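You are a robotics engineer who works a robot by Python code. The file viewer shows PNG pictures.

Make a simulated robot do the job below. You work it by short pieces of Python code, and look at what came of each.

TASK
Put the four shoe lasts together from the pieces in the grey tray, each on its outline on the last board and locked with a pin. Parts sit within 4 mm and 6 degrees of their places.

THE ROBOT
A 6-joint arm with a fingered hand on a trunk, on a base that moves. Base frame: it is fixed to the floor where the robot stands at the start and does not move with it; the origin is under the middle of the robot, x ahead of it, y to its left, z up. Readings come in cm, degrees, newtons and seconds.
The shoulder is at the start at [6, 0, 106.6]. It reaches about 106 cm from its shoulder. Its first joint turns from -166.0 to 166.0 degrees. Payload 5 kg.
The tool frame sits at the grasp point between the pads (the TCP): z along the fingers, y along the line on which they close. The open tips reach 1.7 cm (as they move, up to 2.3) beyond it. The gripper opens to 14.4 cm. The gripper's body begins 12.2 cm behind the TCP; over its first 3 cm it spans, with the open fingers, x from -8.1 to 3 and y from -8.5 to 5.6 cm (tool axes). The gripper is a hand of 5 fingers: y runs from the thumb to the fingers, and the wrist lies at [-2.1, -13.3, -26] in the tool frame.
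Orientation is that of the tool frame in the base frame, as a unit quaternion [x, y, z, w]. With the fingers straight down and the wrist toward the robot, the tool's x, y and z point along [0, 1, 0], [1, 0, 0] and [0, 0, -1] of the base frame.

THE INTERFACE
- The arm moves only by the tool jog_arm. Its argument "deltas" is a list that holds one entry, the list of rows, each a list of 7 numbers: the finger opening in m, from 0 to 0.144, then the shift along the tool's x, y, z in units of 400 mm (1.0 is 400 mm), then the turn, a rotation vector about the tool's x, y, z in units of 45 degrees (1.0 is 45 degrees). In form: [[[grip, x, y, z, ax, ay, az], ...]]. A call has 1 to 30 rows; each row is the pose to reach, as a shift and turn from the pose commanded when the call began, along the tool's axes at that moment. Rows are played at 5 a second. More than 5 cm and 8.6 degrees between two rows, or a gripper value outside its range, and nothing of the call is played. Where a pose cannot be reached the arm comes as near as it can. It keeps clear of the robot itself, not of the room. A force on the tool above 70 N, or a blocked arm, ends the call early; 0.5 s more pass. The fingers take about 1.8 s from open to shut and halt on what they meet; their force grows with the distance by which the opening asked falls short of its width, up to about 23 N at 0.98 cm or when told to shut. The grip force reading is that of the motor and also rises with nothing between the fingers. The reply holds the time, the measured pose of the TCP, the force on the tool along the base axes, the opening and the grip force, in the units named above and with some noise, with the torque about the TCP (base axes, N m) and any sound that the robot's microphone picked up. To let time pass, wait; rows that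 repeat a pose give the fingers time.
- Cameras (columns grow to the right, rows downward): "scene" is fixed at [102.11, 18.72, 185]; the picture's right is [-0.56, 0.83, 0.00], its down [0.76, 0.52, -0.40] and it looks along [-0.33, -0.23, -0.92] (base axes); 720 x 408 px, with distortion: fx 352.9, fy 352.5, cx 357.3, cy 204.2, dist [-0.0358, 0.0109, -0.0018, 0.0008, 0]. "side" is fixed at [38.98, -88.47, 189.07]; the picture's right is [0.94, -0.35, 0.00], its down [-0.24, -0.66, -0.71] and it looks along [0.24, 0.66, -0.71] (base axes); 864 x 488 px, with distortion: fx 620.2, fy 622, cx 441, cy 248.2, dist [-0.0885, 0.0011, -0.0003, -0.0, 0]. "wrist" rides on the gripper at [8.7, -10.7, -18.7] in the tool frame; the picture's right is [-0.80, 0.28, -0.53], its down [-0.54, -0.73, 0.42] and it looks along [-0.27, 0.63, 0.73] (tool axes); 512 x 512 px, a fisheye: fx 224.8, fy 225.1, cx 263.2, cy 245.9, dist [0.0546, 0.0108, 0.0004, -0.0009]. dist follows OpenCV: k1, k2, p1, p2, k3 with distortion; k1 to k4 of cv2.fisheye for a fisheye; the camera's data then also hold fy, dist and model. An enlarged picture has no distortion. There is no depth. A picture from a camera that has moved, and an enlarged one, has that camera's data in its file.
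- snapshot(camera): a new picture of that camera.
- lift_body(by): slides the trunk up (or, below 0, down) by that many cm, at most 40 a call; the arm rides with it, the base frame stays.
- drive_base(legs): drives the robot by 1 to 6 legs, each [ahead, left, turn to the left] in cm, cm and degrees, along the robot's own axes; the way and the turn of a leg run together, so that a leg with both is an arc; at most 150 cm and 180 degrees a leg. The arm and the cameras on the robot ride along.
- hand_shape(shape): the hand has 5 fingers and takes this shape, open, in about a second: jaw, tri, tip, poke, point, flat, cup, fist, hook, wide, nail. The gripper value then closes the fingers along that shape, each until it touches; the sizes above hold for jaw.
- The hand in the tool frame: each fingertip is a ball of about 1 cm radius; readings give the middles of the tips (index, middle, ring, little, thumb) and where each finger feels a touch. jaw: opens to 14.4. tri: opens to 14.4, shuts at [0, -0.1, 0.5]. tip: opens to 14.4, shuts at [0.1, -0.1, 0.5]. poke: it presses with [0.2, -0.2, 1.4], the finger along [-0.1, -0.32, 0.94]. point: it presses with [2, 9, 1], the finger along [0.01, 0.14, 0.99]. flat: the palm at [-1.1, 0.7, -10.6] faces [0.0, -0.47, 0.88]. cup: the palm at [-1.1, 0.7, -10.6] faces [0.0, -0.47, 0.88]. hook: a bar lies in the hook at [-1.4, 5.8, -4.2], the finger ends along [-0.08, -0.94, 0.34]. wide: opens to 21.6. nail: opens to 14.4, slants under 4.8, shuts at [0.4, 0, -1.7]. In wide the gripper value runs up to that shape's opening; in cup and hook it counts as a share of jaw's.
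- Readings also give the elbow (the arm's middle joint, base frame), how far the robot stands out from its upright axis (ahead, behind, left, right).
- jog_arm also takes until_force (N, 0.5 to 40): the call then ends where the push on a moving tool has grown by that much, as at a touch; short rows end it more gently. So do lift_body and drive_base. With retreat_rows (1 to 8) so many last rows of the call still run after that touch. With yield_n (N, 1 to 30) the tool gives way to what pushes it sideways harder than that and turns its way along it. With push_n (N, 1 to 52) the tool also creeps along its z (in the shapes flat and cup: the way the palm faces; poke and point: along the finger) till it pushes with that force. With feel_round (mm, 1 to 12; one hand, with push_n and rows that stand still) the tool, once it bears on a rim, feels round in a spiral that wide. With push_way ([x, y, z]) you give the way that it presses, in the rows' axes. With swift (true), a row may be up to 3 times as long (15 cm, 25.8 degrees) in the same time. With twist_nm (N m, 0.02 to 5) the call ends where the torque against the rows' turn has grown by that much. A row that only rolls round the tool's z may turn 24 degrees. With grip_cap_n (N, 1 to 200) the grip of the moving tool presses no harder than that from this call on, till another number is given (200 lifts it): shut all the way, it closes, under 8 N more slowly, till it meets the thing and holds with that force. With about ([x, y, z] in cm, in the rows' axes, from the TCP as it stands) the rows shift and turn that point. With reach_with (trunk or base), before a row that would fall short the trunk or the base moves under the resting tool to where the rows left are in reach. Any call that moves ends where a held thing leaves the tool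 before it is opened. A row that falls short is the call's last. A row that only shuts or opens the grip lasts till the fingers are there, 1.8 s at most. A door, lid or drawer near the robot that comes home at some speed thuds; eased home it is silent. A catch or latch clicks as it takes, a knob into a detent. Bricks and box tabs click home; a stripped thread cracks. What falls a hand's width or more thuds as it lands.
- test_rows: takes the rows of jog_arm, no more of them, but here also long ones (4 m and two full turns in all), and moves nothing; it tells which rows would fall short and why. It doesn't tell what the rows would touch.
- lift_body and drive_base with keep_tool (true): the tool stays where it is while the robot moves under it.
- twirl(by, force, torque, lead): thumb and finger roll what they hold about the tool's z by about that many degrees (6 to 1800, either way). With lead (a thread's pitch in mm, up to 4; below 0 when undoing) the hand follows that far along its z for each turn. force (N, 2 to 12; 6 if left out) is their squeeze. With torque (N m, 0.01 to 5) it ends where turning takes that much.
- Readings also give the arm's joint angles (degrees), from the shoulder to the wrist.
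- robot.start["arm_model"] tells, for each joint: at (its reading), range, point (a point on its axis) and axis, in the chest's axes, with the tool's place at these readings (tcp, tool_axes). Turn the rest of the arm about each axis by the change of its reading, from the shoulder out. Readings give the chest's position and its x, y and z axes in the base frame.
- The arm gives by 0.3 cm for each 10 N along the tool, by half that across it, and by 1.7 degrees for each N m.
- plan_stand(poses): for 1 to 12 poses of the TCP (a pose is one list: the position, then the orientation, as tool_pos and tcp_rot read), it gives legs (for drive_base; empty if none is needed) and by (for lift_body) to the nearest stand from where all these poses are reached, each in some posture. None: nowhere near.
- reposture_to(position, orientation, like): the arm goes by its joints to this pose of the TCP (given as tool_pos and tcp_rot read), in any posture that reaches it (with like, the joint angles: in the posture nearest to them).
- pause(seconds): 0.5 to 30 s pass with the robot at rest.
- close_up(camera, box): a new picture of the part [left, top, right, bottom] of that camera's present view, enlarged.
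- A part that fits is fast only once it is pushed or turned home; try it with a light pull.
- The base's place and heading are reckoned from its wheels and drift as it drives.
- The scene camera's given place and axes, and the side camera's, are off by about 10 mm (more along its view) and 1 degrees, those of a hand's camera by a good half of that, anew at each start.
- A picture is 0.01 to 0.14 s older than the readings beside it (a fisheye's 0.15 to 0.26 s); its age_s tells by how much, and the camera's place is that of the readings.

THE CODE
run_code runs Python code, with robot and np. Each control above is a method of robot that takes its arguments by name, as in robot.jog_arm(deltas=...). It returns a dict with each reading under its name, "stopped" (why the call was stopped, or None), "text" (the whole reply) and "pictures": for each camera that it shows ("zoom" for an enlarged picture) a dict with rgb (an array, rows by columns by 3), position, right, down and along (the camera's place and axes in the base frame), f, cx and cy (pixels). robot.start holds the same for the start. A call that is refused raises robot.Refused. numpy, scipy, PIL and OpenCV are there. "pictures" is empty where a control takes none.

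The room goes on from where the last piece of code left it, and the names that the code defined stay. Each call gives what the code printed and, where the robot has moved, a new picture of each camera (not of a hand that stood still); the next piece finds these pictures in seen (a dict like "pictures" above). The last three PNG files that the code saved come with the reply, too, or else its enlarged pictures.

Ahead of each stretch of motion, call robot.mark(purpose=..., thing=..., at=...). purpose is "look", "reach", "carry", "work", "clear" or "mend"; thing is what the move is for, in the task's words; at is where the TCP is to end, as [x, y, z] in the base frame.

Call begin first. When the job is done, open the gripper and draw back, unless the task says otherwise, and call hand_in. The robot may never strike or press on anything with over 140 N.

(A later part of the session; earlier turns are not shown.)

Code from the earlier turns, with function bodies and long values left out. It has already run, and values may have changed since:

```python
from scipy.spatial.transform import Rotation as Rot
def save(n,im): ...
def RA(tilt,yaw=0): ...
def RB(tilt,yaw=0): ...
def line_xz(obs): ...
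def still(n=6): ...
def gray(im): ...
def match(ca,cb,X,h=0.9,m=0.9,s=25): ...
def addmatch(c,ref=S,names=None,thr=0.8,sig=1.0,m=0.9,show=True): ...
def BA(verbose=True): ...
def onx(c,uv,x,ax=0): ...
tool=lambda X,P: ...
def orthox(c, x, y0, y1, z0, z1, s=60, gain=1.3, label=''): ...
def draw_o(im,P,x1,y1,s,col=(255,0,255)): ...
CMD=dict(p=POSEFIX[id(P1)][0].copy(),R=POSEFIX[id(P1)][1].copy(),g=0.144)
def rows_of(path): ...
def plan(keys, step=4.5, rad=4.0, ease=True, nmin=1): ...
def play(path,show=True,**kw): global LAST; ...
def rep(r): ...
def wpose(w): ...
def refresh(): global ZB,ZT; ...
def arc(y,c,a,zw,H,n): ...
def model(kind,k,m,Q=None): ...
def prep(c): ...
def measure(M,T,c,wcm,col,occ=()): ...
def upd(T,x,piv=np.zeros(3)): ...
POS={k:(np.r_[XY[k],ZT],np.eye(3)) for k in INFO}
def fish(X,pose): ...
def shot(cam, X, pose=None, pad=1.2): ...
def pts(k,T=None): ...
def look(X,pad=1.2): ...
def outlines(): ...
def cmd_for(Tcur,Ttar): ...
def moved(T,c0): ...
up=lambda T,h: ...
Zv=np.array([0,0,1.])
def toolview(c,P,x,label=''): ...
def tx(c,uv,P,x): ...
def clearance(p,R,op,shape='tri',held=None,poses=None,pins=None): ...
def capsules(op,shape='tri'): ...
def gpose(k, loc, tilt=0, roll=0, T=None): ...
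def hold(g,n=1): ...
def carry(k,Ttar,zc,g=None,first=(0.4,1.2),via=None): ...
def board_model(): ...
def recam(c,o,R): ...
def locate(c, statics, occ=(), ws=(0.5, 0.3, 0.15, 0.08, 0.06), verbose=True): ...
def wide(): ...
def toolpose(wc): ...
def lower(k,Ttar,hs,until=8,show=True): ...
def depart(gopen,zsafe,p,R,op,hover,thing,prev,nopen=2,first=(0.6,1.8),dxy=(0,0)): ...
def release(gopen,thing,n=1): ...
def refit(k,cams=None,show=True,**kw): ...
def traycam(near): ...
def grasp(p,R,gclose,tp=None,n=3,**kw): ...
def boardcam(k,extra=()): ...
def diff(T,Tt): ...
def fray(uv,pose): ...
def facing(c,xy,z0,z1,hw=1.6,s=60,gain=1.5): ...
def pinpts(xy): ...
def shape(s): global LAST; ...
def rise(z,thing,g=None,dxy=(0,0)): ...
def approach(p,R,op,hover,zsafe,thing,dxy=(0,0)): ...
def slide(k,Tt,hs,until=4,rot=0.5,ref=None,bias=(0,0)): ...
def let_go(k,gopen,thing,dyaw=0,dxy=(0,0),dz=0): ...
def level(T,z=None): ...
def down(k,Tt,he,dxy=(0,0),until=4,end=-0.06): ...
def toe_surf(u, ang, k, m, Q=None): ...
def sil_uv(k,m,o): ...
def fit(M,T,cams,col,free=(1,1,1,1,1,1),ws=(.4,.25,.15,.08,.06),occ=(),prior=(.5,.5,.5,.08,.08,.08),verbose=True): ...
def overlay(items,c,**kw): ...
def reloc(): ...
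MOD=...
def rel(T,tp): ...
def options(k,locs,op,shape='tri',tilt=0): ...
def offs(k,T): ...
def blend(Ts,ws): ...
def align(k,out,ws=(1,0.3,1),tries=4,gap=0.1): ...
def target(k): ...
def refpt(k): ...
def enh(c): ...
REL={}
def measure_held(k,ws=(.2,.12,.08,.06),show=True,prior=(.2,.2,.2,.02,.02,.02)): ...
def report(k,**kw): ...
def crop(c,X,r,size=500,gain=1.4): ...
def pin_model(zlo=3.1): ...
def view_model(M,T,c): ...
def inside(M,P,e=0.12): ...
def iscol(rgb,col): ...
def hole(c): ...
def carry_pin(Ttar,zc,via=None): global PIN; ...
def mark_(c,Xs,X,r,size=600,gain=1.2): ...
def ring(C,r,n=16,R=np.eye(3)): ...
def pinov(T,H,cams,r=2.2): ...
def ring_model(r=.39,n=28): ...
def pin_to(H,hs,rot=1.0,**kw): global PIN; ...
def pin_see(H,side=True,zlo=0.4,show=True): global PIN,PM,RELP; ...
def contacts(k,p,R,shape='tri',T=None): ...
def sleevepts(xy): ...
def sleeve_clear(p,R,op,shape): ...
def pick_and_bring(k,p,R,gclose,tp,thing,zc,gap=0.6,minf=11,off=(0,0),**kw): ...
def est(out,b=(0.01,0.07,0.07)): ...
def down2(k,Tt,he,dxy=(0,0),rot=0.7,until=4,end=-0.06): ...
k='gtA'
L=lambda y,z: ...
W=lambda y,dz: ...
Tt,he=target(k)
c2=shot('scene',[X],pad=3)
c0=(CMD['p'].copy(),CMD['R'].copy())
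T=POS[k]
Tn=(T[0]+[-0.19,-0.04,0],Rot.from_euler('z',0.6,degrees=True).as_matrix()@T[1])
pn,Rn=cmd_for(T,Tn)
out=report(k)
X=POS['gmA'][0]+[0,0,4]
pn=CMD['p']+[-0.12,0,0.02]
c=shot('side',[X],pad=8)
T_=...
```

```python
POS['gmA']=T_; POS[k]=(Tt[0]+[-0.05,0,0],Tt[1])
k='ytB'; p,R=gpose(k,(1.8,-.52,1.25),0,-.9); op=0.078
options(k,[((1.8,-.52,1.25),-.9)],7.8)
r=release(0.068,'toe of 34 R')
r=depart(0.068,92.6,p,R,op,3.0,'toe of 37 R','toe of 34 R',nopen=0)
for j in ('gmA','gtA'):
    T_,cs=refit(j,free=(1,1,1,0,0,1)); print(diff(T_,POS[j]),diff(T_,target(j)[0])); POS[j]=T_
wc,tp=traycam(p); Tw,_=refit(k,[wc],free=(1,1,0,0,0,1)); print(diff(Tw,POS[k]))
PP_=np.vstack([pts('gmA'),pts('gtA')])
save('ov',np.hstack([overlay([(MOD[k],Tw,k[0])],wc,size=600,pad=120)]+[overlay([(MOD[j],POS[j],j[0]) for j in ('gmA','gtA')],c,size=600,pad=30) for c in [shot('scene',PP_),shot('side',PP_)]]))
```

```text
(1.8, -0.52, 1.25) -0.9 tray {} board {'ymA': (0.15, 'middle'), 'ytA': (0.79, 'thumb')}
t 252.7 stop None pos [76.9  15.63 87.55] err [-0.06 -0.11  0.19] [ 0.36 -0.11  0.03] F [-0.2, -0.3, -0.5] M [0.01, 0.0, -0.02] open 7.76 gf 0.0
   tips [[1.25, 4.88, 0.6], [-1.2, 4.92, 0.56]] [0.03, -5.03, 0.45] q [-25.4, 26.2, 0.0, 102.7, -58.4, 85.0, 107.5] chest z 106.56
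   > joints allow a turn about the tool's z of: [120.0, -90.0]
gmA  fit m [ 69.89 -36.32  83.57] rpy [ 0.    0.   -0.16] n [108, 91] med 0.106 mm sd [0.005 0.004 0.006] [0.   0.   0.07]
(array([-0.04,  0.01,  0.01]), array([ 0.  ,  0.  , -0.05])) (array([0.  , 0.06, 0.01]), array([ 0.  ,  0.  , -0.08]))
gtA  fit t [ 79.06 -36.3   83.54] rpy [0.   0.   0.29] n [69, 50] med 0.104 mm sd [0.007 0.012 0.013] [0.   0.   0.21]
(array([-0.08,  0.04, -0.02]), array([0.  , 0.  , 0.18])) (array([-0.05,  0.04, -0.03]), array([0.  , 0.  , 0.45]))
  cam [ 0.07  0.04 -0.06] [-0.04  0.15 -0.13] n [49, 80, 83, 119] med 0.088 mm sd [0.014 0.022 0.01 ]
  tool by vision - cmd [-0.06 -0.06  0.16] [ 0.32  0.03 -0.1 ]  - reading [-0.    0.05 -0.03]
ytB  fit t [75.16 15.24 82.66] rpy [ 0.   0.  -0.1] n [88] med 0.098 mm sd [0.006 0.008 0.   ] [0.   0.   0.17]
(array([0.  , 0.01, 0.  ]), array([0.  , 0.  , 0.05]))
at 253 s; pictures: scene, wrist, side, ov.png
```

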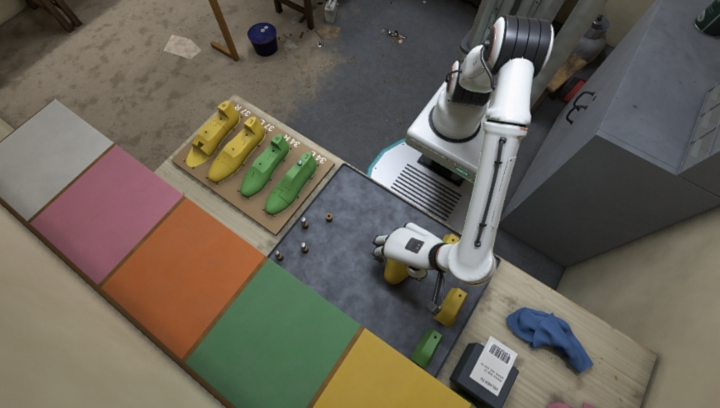

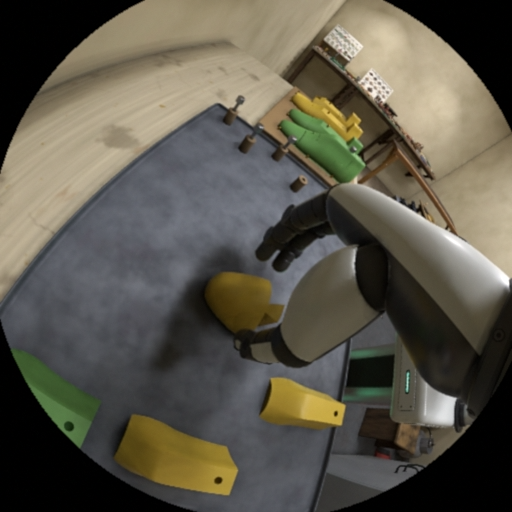

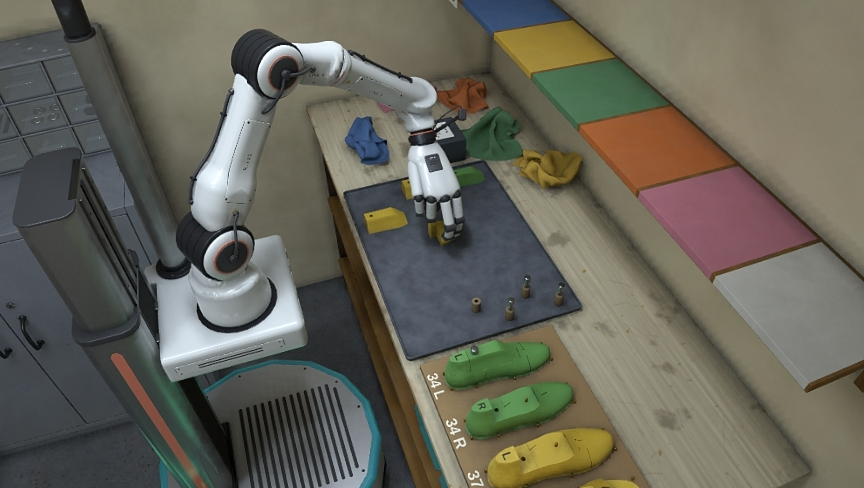

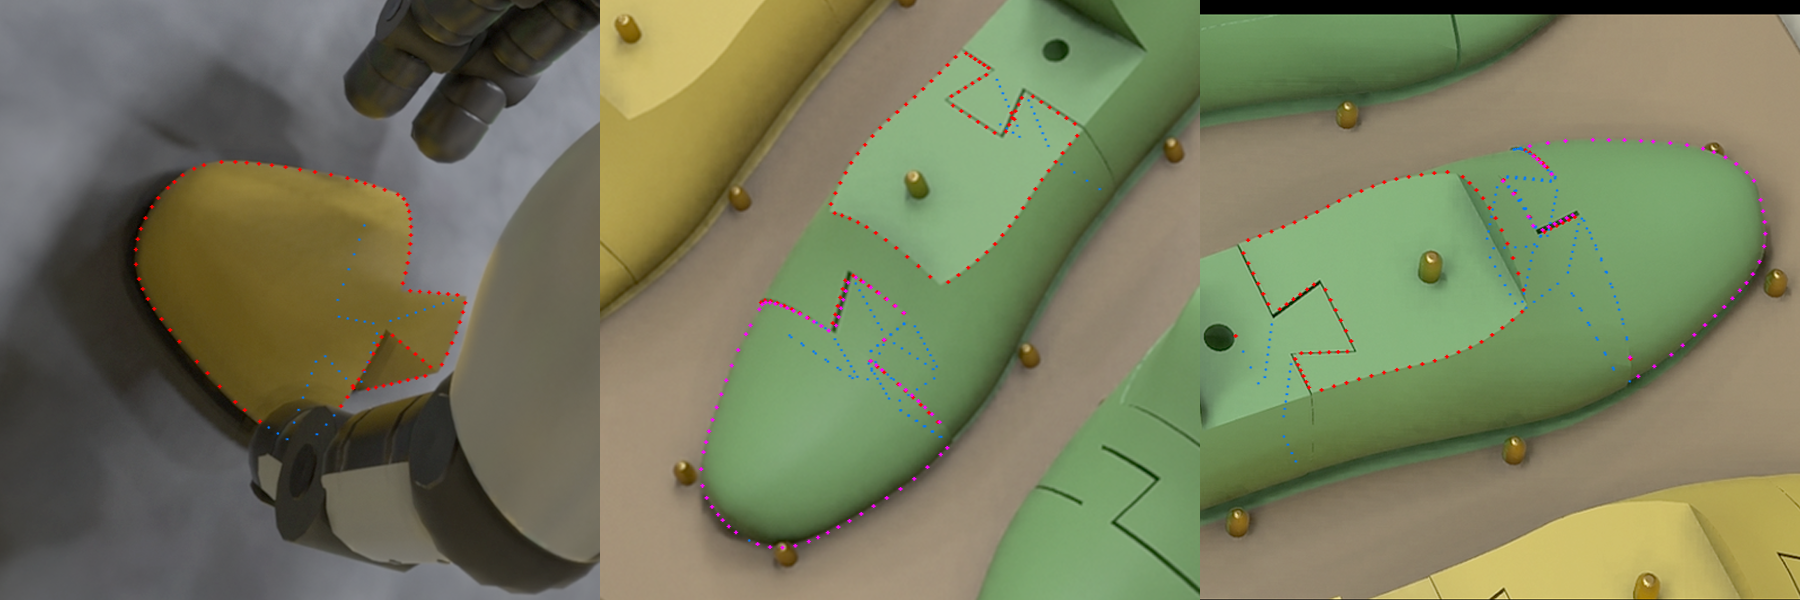

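```python
POS[k]=Tw; T0=Tw; p,R=gpose(k,(1.8,-.52,1.25),0,-.9)
r=grasp(p+0.03*Zv,R,0.048,tp)
wc,tp=traycam(p)
Tl,_=refit(k,[wc],free=(1,1,0,0,0,1),prior=(.3,.3,.05,.01,.01,.05)); POS[k]=Tl
Tw,_=refit(k,[wc],ws=(.1,.06),prior=(.2,.2,.2,.02,.02,.02)); print('bias',diff(Tw,Tl))
REL[k]=rel(Tl,tp); REL0=REL[k]; BW=Tw[0]-Tl[0]
Tt,he=target(k); pb,Rb=cmd_for(POS[k],Tt); print(pb)
print(robot.test_rows(deltas=[rows_of([(pb+6*Zv,Rb,0.048),(pb,Rb,0.048)])])['text'])
save('ov',overlay([(MOD[k],Tl,k[0])],wc,size=600,pad=120))
```

```text
t 255.0 stop None pos [76.8  15.74 84.34] err [-0.16 -0.01 -0.05] [ 0.36 -0.11 -0.02] F [0.0, 0.6, 1.7] M [-0.03, -0.01, -0.02] open 5.89 gf 22.6
   tips [[1.18, 3.59, 0.58], [-1.29, 4.41, 0.65]] [-0.01, -4.27, 0.38] q [-25.5, 29.3, 0.0, 103.0, -57.8, 81.6, 111.0] chest z 106.56
   > mean force: [0.08, 0.05, 0.65]
   > touch: [[0.99, 3.04, 0.97], [-1.37, 3.74, 0.9], -, -, [-0.23, -3.51, 0.73]]
   > joints allow a turn about the tool's z of: [120.0, -320.0]
  cam [ 0.23 -0.06  0.09] [-0.08  0.08 -0.17] n [22, 70, 60, 112] med 0.099 mm sd [0.016 0.028 0.015]
  tool by vision - cmd [ 0.01 -0.06  0.07] [ 0.28 -0.04 -0.19]  - reading [ 0.18 -0.06  0.12]
ytB  fit t [75.16 15.47 82.66] rpy [ 0.   0.  -2.4] n [62] med 0.132 mm sd [0.008 0.016 0.   ] [0.   0.   0.25]
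ytB  fit t [75.2  15.51 82.69] rpy [ 0.03 -0.62 -2.52] n [61] med 0.058 mm sd [0.019 0.024 0.045] [0.48 0.38 0.25]
bias (array([0.04, 0.03, 0.03]), array([ 0.  , -0.62, -0.12]))
[ 82.48944014 -57.95994142  85.30994448]
every row is in reach
fingertips at the last pose, as now bent (base frame): [[83.7, -61.4, 84.3], [81.3, -62.2, 84.3], [78.8, -57.3, 94.0], [77.2, -57.4, 94.8], [82.2, -53.6, 84.7]]
at 255 s; pictures: scene, wrist, side, ov.png
```

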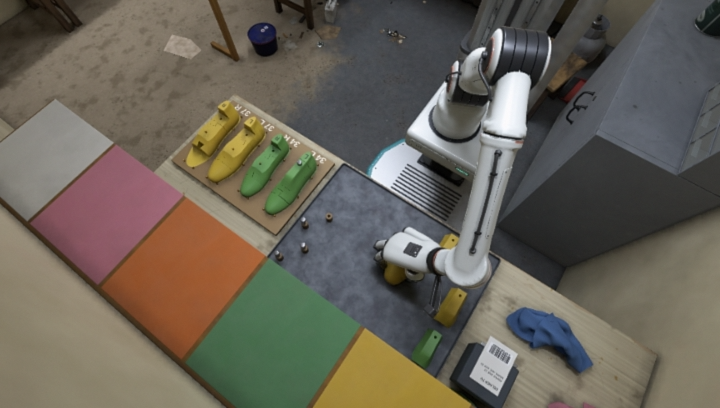

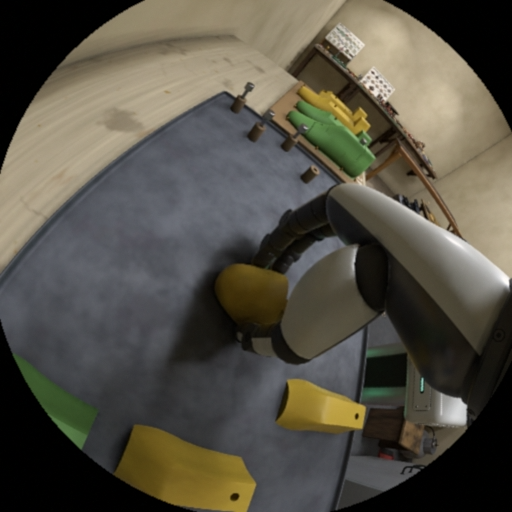

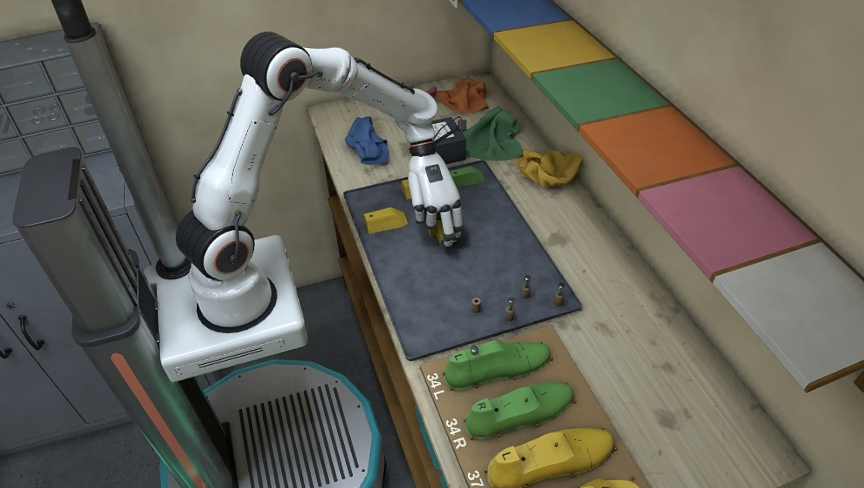

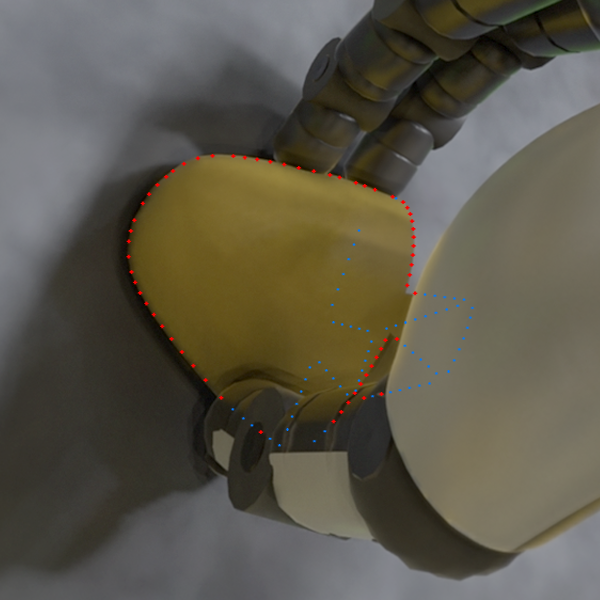

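```python
robot.mark(purpose='carry',thing='toe of 37 R',at=pb.tolist())
Tg=up(Tt,he+0.8); Tg=(Tg[0]+[0,-0.2,0],Tg[1])
r=carry(k,Tg,90.9)
out=report(k); print(offs(k,est(out,BW)))
```

```text
t 260.3 stop None pos [ 82.38 -58.21  90.34] err [-0.11 -0.05 -0.2 ] [ 0.13 -0.13  0.14] F [-0.2, -0.4, -0.7] M [0.0, -0.03, -0.01] open 5.75 gf 22.3
   tips [[1.18, 3.59, 0.58], [-1.29, 4.41, 0.65]] [0.03, -4.26, 0.39] q [43.4, 60.4, 0.0, 40.6, -47.2, 64.6, 38.6] chest z 106.63
   > touch: [[1.03, 2.94, 0.81], [-1.41, 3.59, 0.9], -, -, [-0.19, -3.55, 0.66]]
   > joints allow a turn about the tool's z of: [10.0, -70.0]
expected [ 80.7  -58.51  88.81]
  cam [ 0.26 -0.12 -0.12] [ 0.06  0.05 -0.18] n [145, 0, 43, 78, 35, 0, 36, 116, 9, 0, 18, 44, 0] med 0.166 mm sd [0.01  0.013 0.014]
  tool by vision - cmd [ 0.1  -0.12 -0.32] [ 0.19 -0.09 -0.04]  - reading [ 0.21 -0.07 -0.13]
ytB  fit t [ 80.72 -58.54  88.33] rpy [ 1.44  0.55 -0.28] n [52, 0, 62] med 0.131 mm sd [0.01  0.02  0.026] [0.33 0.25 0.24]
   against rigid [-0.06  0.03 -0.08] [ 1.53  0.61 -0.4 ]
ytBytB
all [ 0.03 -0.23  0.36] [ 1.44  0.55 -0.26]
wrist [ 0.05 -0.25  0.33] [ 1.6  -0.06 -0.16]
fixed [ 0.04 -0.2   0.33] [ 1.98  0.36 -0.34]
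[ 0.01792948 -0.2594301   0.33263811]
at 260 s; pictures: scene, wrist, side, ov.png
```

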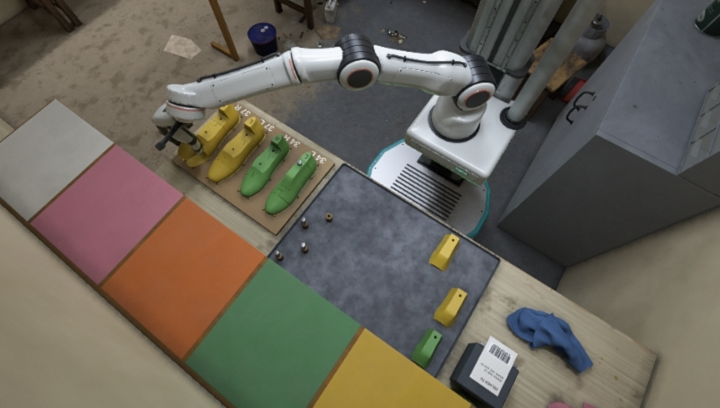

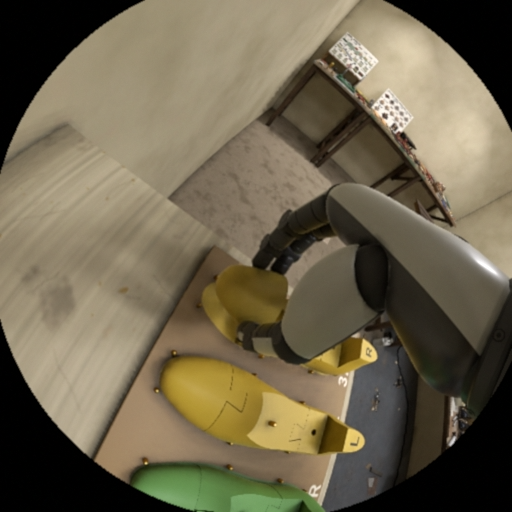

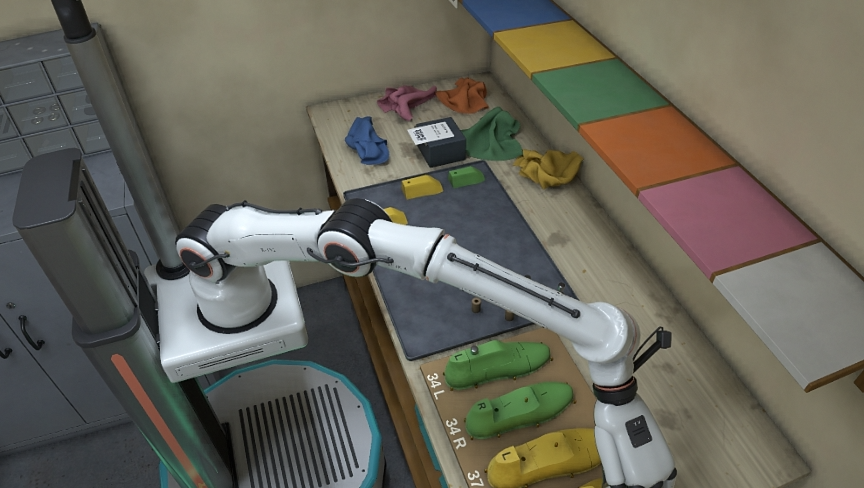

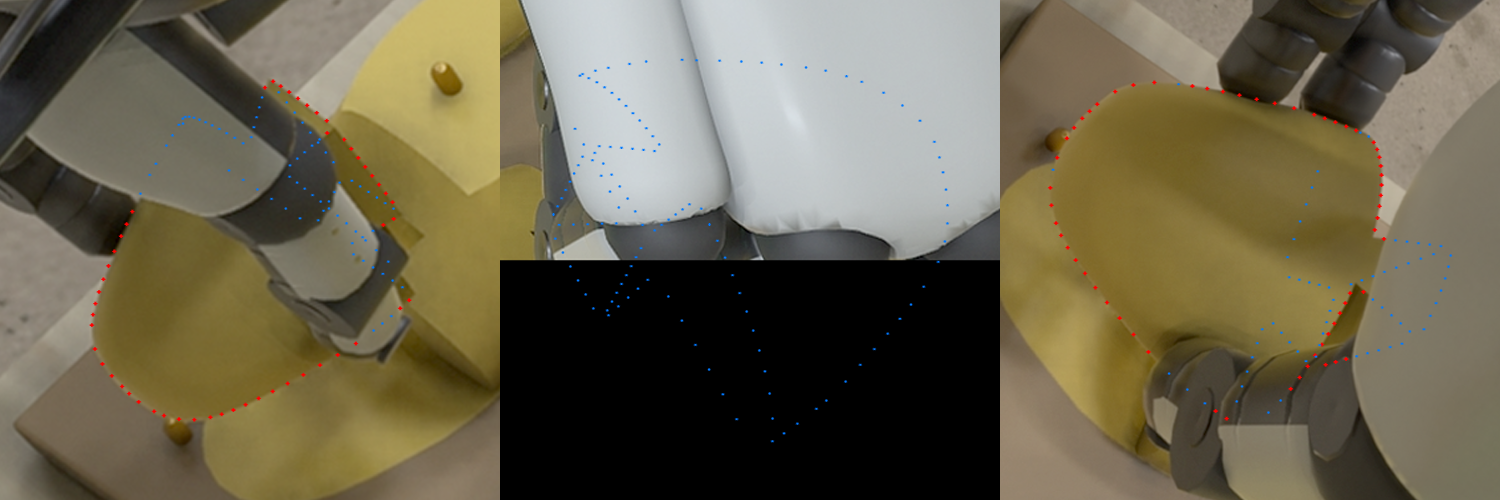

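```python
POS[k]=est(out,BW*0.7)
r=slide(k,Tt,[he+0.28,he+0.15,he+0.15],until=None,rot=0.85,ref=refpt(k),bias=(0.0,-0.04))
out=report(k); print(offs(k,est(out,BW*0.7)))
```

```text
t 261.0 stop None pos [ 82.34 -57.87  90.02] err [-0.12  0.02 -0.35] [ 0.51 -0.17 -0.15] F [0.3, 0.0, -1.5] M [-0.02, 0.03, -0.01] open 5.75 gf 23.0
   tips [[1.16, 3.54, 0.53], [-1.3, 4.32, 0.62]] [0.03, -4.26, 0.39] q [43.0, 58.6, 0.0, 44.5, -48.4, 62.0, 41.9] chest z 106.62
   > touch: [[1.01, 2.9, 0.89], [-1.4, 3.62, 0.88], -, -, [-0.2, -3.52, 0.75]]
   > joints allow a turn about the tool's z of: [10.0, -70.0]
  cam [0.26 0.16 0.03] [-0.17  0.16 -0.03] n [149, 0, 49, 74, 31, 0, 44, 115, 4, 0, 17, 44, 0] med 0.164 mm sd [0.01  0.013 0.014]
  tool by vision - cmd [ 0.08  0.13 -0.27] [ 0.35 -0.01 -0.19]  - reading [0.2  0.11 0.08]
ytB  fit t [ 80.67 -58.08  88.2 ] rpy [ 0.33  0.3  -0.15] n [50, 1, 60] med 0.12 mm sd [0.011 0.023 0.028] [0.31 0.25 0.24]
   against rigid [-0.   -0.02 -0.02] [ 0.03 -0.12  0.11]
ytBytB
all [-0.02  0.23  0.21] [ 0.33  0.29 -0.12]
wrist [-0.02  0.2   0.17] [ 0.37 -0.18 -0.03]
fixed [-0.04  0.19  0.1 ] [ 1.09  0.26 -0.1 ]
[-0.03628259  0.20532891  0.17908716]
at 261 s; pictures: scene, wrist, side, ov.png
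```

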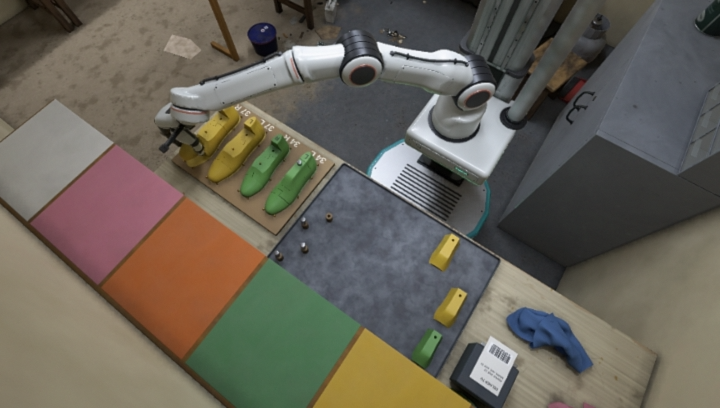

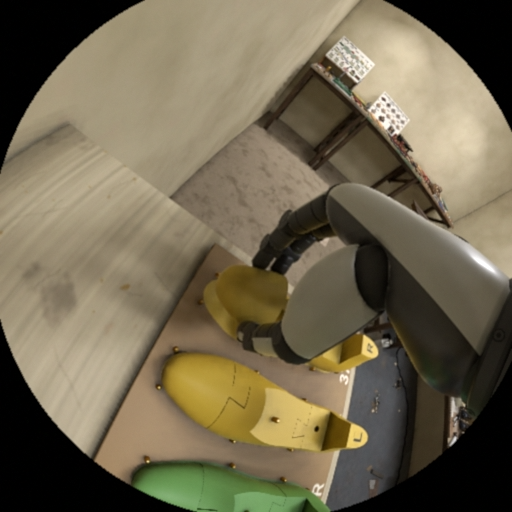

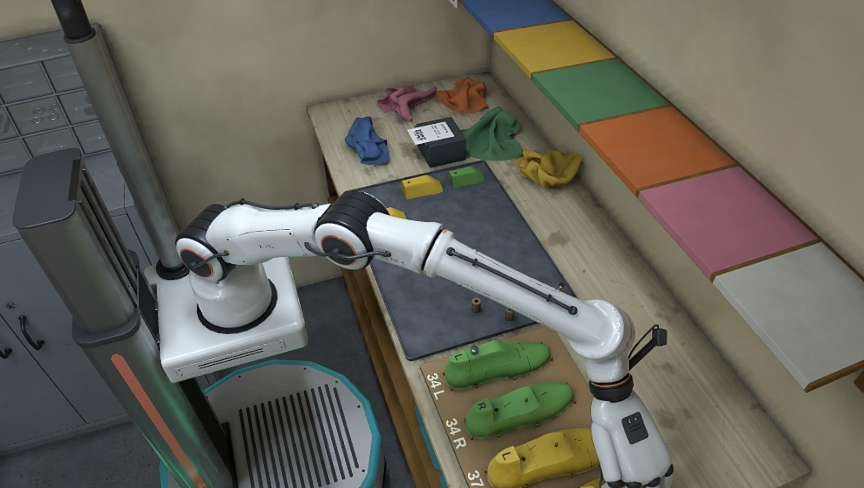

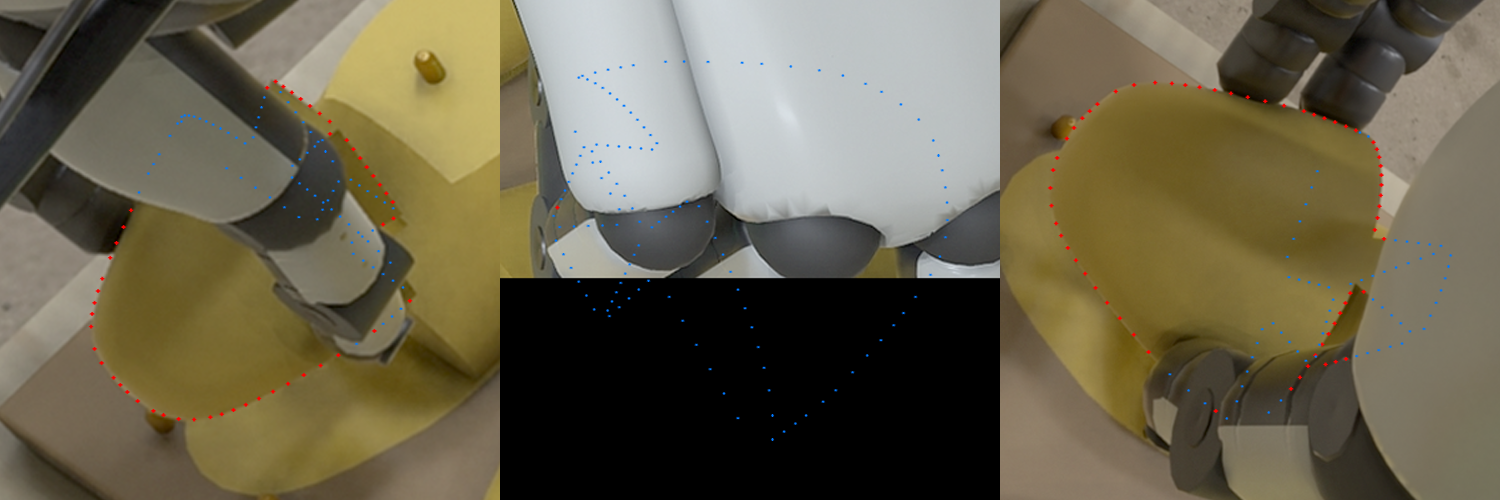

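```python
POS[k]=est(out,BW*0.7)
def creep(k,Tt,he,h1,bias,n=3):
    T=POS[k]; d=offs(k,T); c0=(CMD['p'].copy(),CMD['R'].copy()); mv=np.r_[np.array(bias)-d[:2],h1-d[2]]
    r=play([(c0[0]+mv*min(1,(i+1)/(n-0.999)),c0[1],CMD['g']) for i in range(n)]); POS[k]=moved(T,c0); return r
r=creep(k,Tt,he,0.08,(0.005,0.035),n=4)
out=report(k); print(offs(k,est(out,BW*0.7)))
```

```text
t 261.9 stop None pos [ 82.35 -57.93  90.09] err [-0.15  0.13 -0.18] [ 0.51 -0.17 -0.15] F [0.4, -0.3, -0.8] M [0.0, 0.02, 0.0] open 5.75 gf 22.7
   tips [[1.19, 3.55, 0.5], [-1.24, 4.2, 0.64]] [0.03, -4.26, 0.39] q [43.1, 58.9, 0.0, 44.1, -48.3, 62.1, 41.7] chest z 106.62
   > touch: [[0.99, 2.85, 0.87], [-1.5, 3.6, 0.91], -, -, [-0.22, -3.52, 0.67]]
   > joints allow a turn about the tool's z of: [10.0, -70.0]
  cam [ 0.26  0.14 -0.19] [-0.09  0.21 -0.02] n [144, 0, 49, 74, 34, 0, 43, 115, 6, 0, 15, 44, 0] med 0.17 mm sd [0.01  0.013 0.015]
  tool by vision - cmd [ 0.03  0.24 -0.33] [ 0.42  0.04 -0.18]  - reading [ 0.19  0.11 -0.14]
ytB  fit t [ 80.65 -58.13  88.05] rpy [ 0.84  0.49 -0.65] n [51, 0, 62] med 0.093 mm sd [0.009 0.02  0.024] [0.3  0.22 0.23]
   against rigid [-0.01  0.01  0.  ] [ 0.44  0.15 -0.51]
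ytBytB
all [-0.03  0.19  0.06] [ 0.84  0.49 -0.62]
wrist [-0.03  0.19  0.07] [ 0.5   0.61 -0.52]
fixed [-0.05  0.18  0.05] [ 1.29  0.58 -0.88]
[-0.04677838  0.17884394  0.05752243]
at 262 s; pictures: scene, wrist, side, ov.png
```

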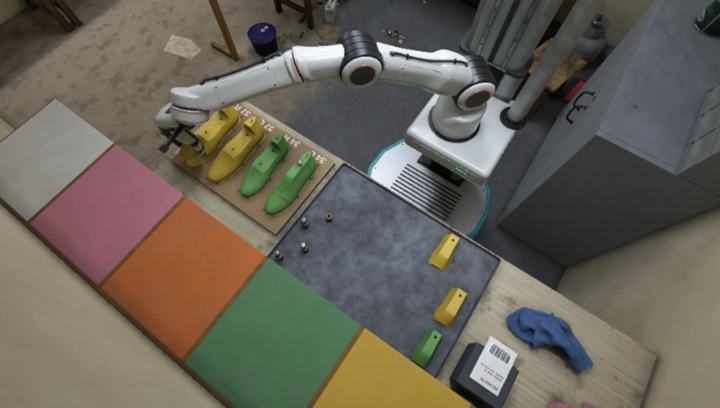

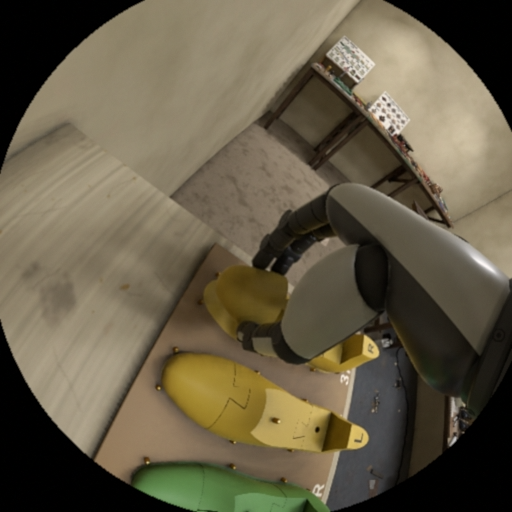

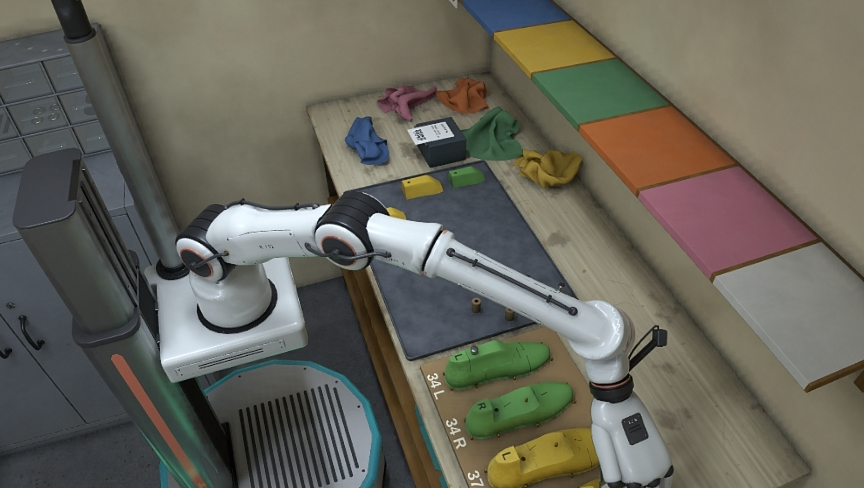

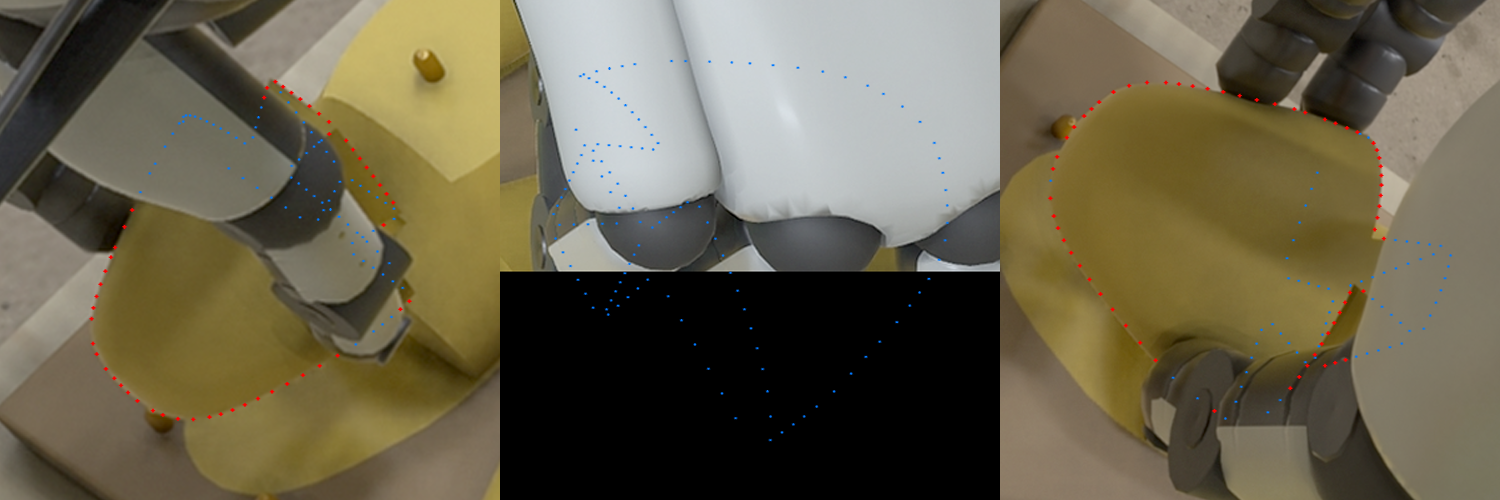

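```python
POS[k]=est(out,BW*0.7)
r=creep(k,Tt,he,0.09,(0.005,0.015),n=3)
out=report(k); print(offs(k,est(out,BW*0.7)))
```

```text
t 262.5 stop None pos [ 82.37 -58.17  89.91] err [-0.18  0.05 -0.4 ] [ 0.51 -0.05 -0.15] F [0.2, -0.2, -1.7] M [-0.01, 0.03, 0.0] open 5.75 gf 23.5
   tips [[1.19, 3.55, 0.5], [-1.24, 4.2, 0.64]] [0.03, -4.26, 0.39] q [43.1, 59.4, 0.0, 43.2, -48.2, 62.5, 41.2] chest z 106.62
   > touch: [[1.01, 2.86, 0.85], [-1.44, 3.6, 0.92], -, -, [-0.14, -3.53, 0.72]]
   > joints allow a turn about the tool's z of: [10.0, -70.0]
  cam [0.3  0.24 0.05] [-0.15  0.09  0.01] n [147, 0, 44, 74, 37, 0, 43, 114, 8, 0, 15, 44, 0] med 0.163 mm sd [0.01  0.013 0.014]
  tool by vision - cmd [ 0.09  0.24 -0.3 ] [ 0.36  0.04 -0.14]  - reading [0.28 0.19 0.1 ]
ytB  fit t [ 80.75 -58.32  88.08] rpy [ 1.07  0.31 -0.41] n [51, 0, 62] med 0.106 mm sd [0.009 0.023 0.026] [0.4  0.22 0.24]
   against rigid [-0.01 -0.03 -0.03] [ 0.29 -0.18  0.2 ]
ytBytB
all [ 0.06 -0.    0.09] [ 1.07  0.31 -0.38]
wrist [0.07 0.02 0.11] [ 0.53  0.41 -0.43]
fixed [ 0.02 -0.06  0.08] [ 1.11  0.71 -0.6 ]
[ 0.05278054 -0.0027666   0.09352786]
at 263 s; pictures: scene, wrist, side, ov.png
```

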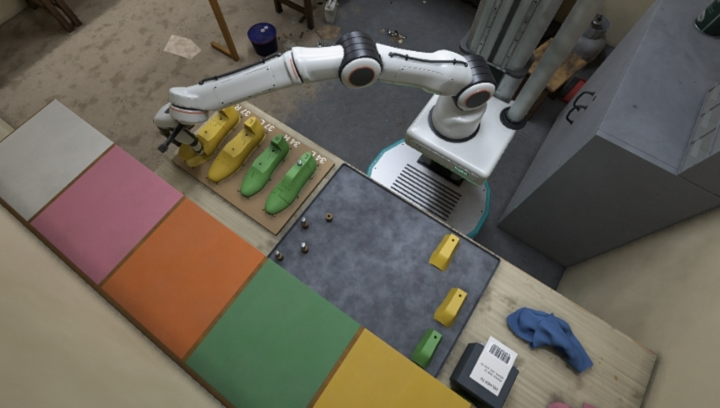

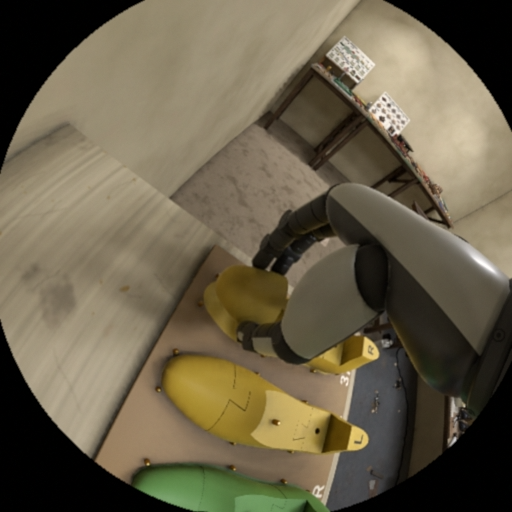

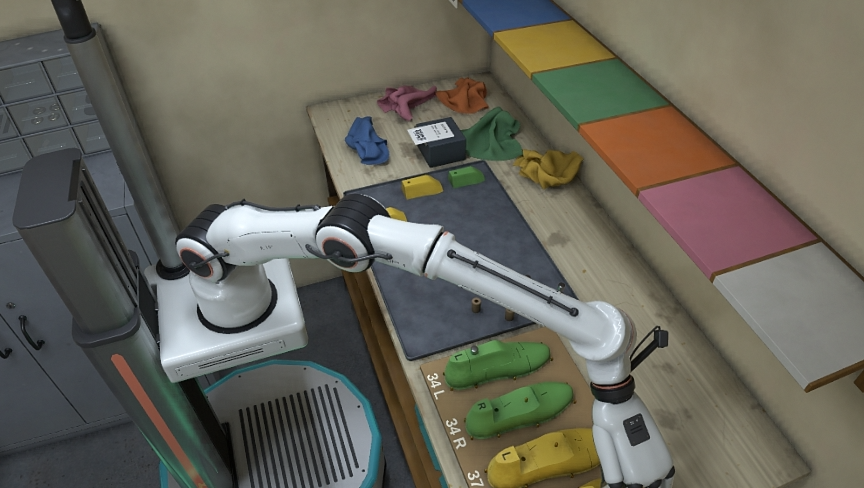

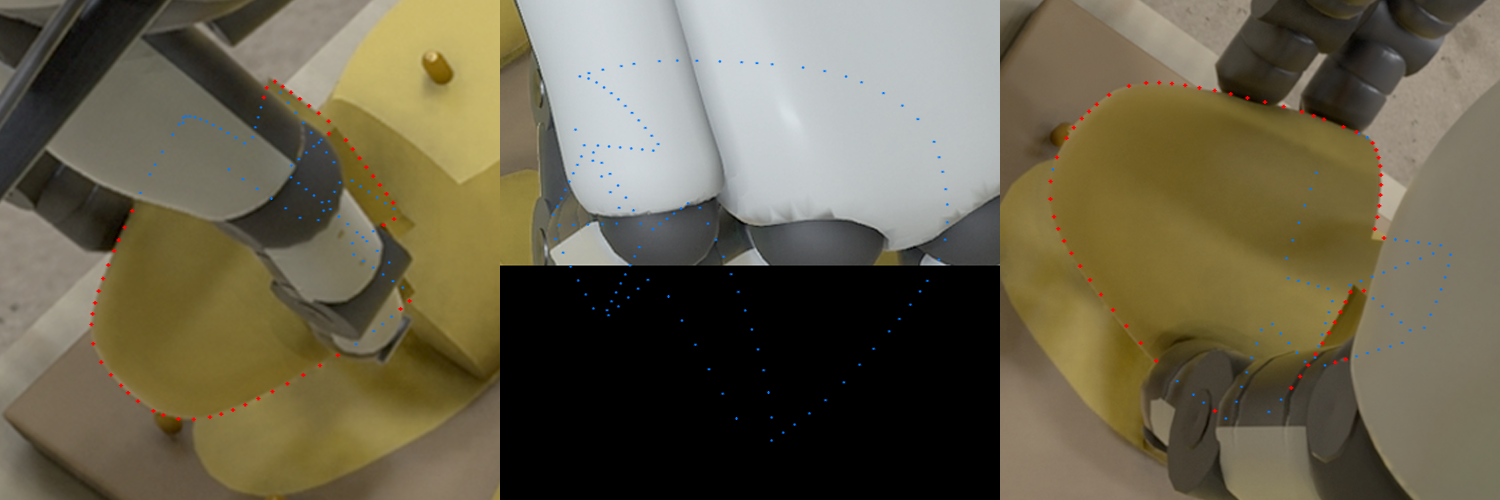

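```python
POS[k]=est(out,BW*0.7)
r=down2(k,Tt,he,(-0.05,-0.015),rot=0.0,until=3.5)
out=report(k); print(diff(est(out,BW*0.7),Tt))
```

```text
t 266.1 stop stopped in row 14: the force on the tool changed by as much as was asked; the commanded pose now lies on the row's line, as far along as the tool got pos [ 82.4  -58.11  85.61] err [-0.18  0.05 -0.4 ] [ 0.4  -0.17 -0.15] F [-0.3, 0.3, 0.1] M [-0.05, -0.04, -0.03] open 5.74 gf 22.7
   tips [[1.19, 3.55, 0.5], [-1.24, 4.2, 0.64]] [0.03, -4.26, 0.39] q [43.1, 61.6, 0.0, 45.5, -48.8, 57.9, 45.8] chest z 106.62
   > touch: [[1.09, 2.89, 0.84], [-1.57, 3.54, 0.92], -, -, [-0.28, -3.49, 0.8]]
   > joints allow a turn about the tool's z of: [10.0, -70.0]
   > stopped in row 14: the force on the tool changed by as much as was asked; the commanded pose now lies on the row's line, as far along as the tool got
  cam [ 0.32  0.07 -0.1 ] [ 0.01  0.2  -0.04] n [115, 0, 16, 65, 46, 0, 17, 105, 27, 0, 1, 42, 0] med 0.159 mm sd [0.008 0.011 0.013]
  tool by vision - cmd [ 0.07  0.14 -0.47] [ 0.41  0.03 -0.19]  - reading [ 0.25  0.09 -0.07]
ytB  fit t [ 80.77 -58.29  83.63] rpy [ 1.27 -0.29 -0.74] n [44, 0, 56] med 0.105 mm sd [0.011 0.025 0.03 ] [0.29 0.26 0.26]
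   against rigid [0.02 0.07 0.02] [ 0.14 -0.6  -0.27]
ytBytB
all [ 0.09  0.03 -4.36] [ 1.26 -0.29 -0.7 ]
wrist [ 0.08  0.02 -4.4 ] [ 0.82 -0.38 -0.52]
fixed [ 0.08  0.03 -4.36] [ 1.2  -0.13 -1.11]
(array([0.06, 0.  , 0.03]), array([ 1.04, -0.34, -0.61]))
at 266 s; pictures: scene, wrist, side, ov.png
```

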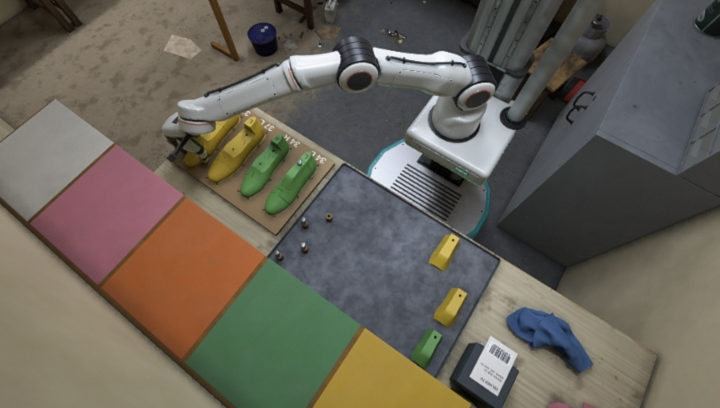

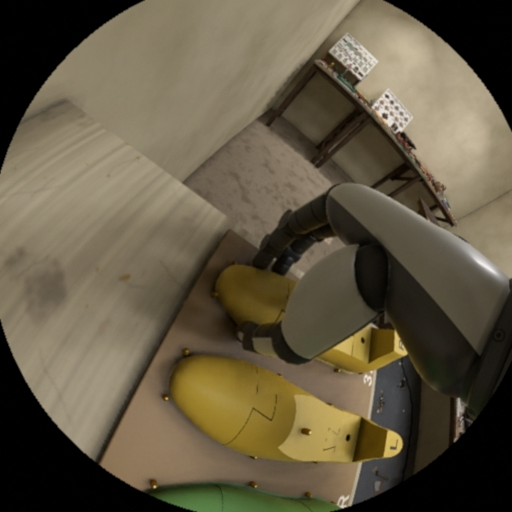

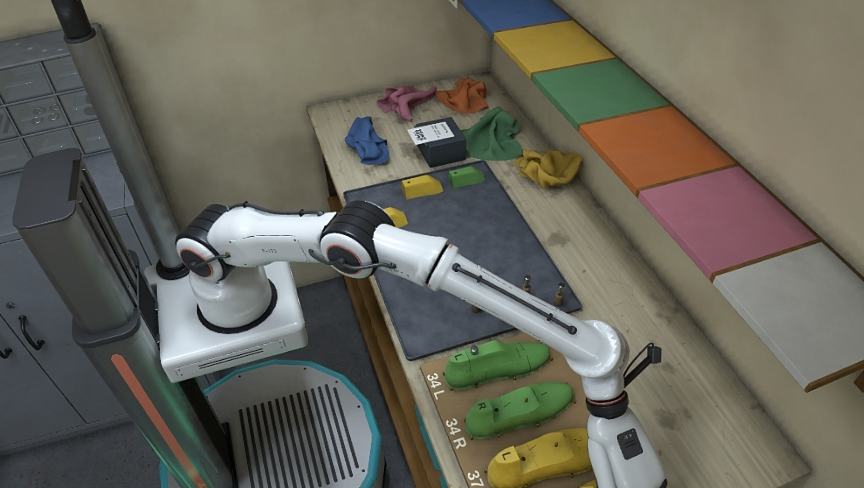

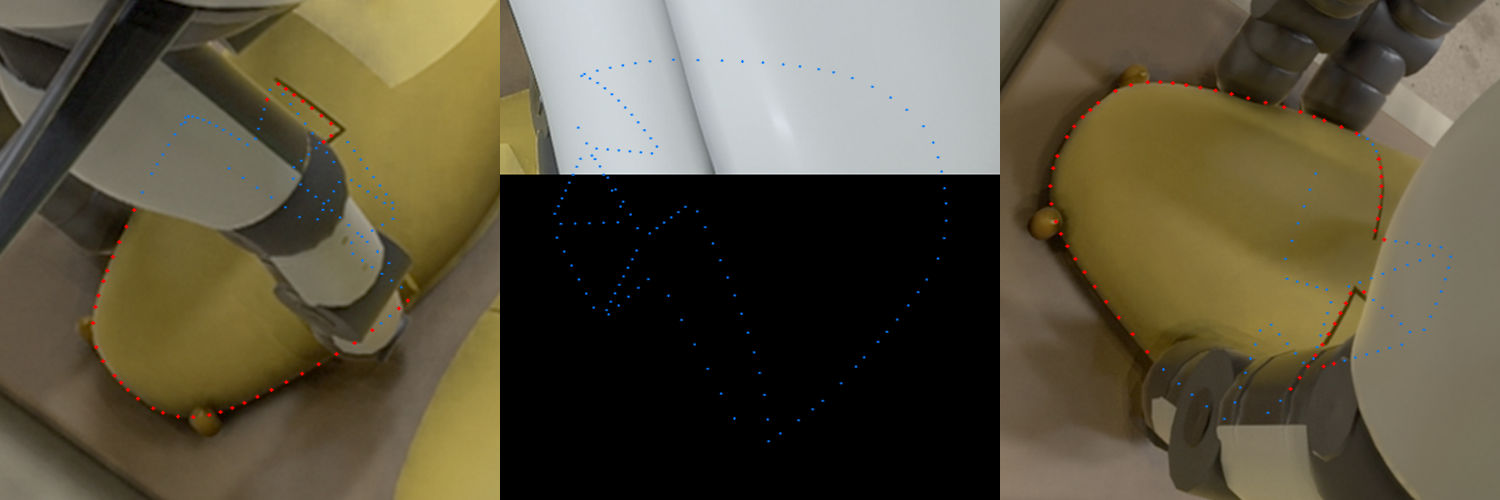

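```python
POS[k]=est(out,BW*0.7); c0=(CMD['p'].copy(),CMD['R'].copy())
pn=CMD['p']+[-0.27,-0.02,0.0]
robot.mark(purpose='work',thing='toe of 37 R',at=pn.tolist())
r=play([((c0[0]+pn)/2,CMD['R'],CMD['g']),(pn,CMD['R'],CMD['g']),(pn,CMD['R'],CMD['g'])]); POS[k]=moved(POS[k],c0)
out=report(k); print(diff(est(out,BW*0.7),Tt))
X=POS['ymA'][0]+[0,0,4]; c=shot('scene',[X],pad=8)
for j in ('yhR','ymA'):
    T_,_=refit(j,[c],free=(1,1,0,0,0,1),ws=(.12,.08,.06)); print(diff(T_,POS[j]))
save('z',np.hstack([mark_(c,[],X,4)]))
```

```text
t 266.8 stop None pos [ 82.34 -58.21  85.64] err [ 0.03 -0.03 -0.37] [ 0.4  -0.29  0.08] F [2.9, -0.5, -0.8] M [-0.01, -0.11, 0.07] open 5.82 gf 22.8
   tips [[1.19, 3.55, 0.5], [-1.24, 4.14, 0.48]] [-0.13, -4.17, 0.42] q [43.3, 61.1, 0.0, 46.4, -48.6, 57.2, 46.0] chest z 106.62
   > touch: [[1.15, 2.74, 0.78], [-1.43, 3.5, 0.76], -, -, [-0.3, -3.46, 0.75]]
   > joints allow a turn about the tool's z of: [20.0, -80.0]
  cam [ 0.35  0.16 -0.19] [-0.01  0.28 -0.16] n [114, 0, 15, 66, 44, 0, 17, 105, 32, 0, 2, 41, 0] med 0.161 mm sd [0.008 0.012 0.012]
  tool by vision - cmd [ 0.25  0.15 -0.51] [ 0.39 -0.01 -0.08]  - reading [ 0.22  0.18 -0.15]
ytB  fit t [ 80.62 -57.94  84.23] rpy [ 0.95  5.31 -3.88] n [45, 0, 51] med 0.168 mm sd [0.02  0.047 0.068] [0.45 0.52 0.43]
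   against rigid [-0.07  0.36  0.64] [-0.07  5.64 -3.24]
ytBytB
all [-0.    0.44 -3.66] [ 1.13  5.28 -3.88]
wrist [ 0.02  0.41 -3.73] [ 0.82  4.33 -3.52]
fixed [-0.04  0.44 -3.71] [ 0.72  6.77 -5.85]
(array([-0.08,  0.34,  0.61]), array([ 0.98,  4.8 , -3.7 ]))
yhR  fit h [ 68.94 -58.35  83.58] rpy [0.   0.   0.21] n [32] med 0.047 mm sd [0.014 0.01  0.   ] [0.   0.   0.29]
(array([0.09, 0.02, 0.  ]), array([0.  , 0.  , 0.13]))
ymA  fit m [ 70.6  -58.26  83.58] rpy [ 0.    0.   -0.47] n [50] med 0.107 mm sd [0.012 0.01  0.   ] [0.   0.   0.19]
(array([-0.06,  0.04,  0.  ]), array([ 0.  ,  0.  , -0.43]))
at 267 s; pictures: scene, wrist, side, ov.png, z.png
```

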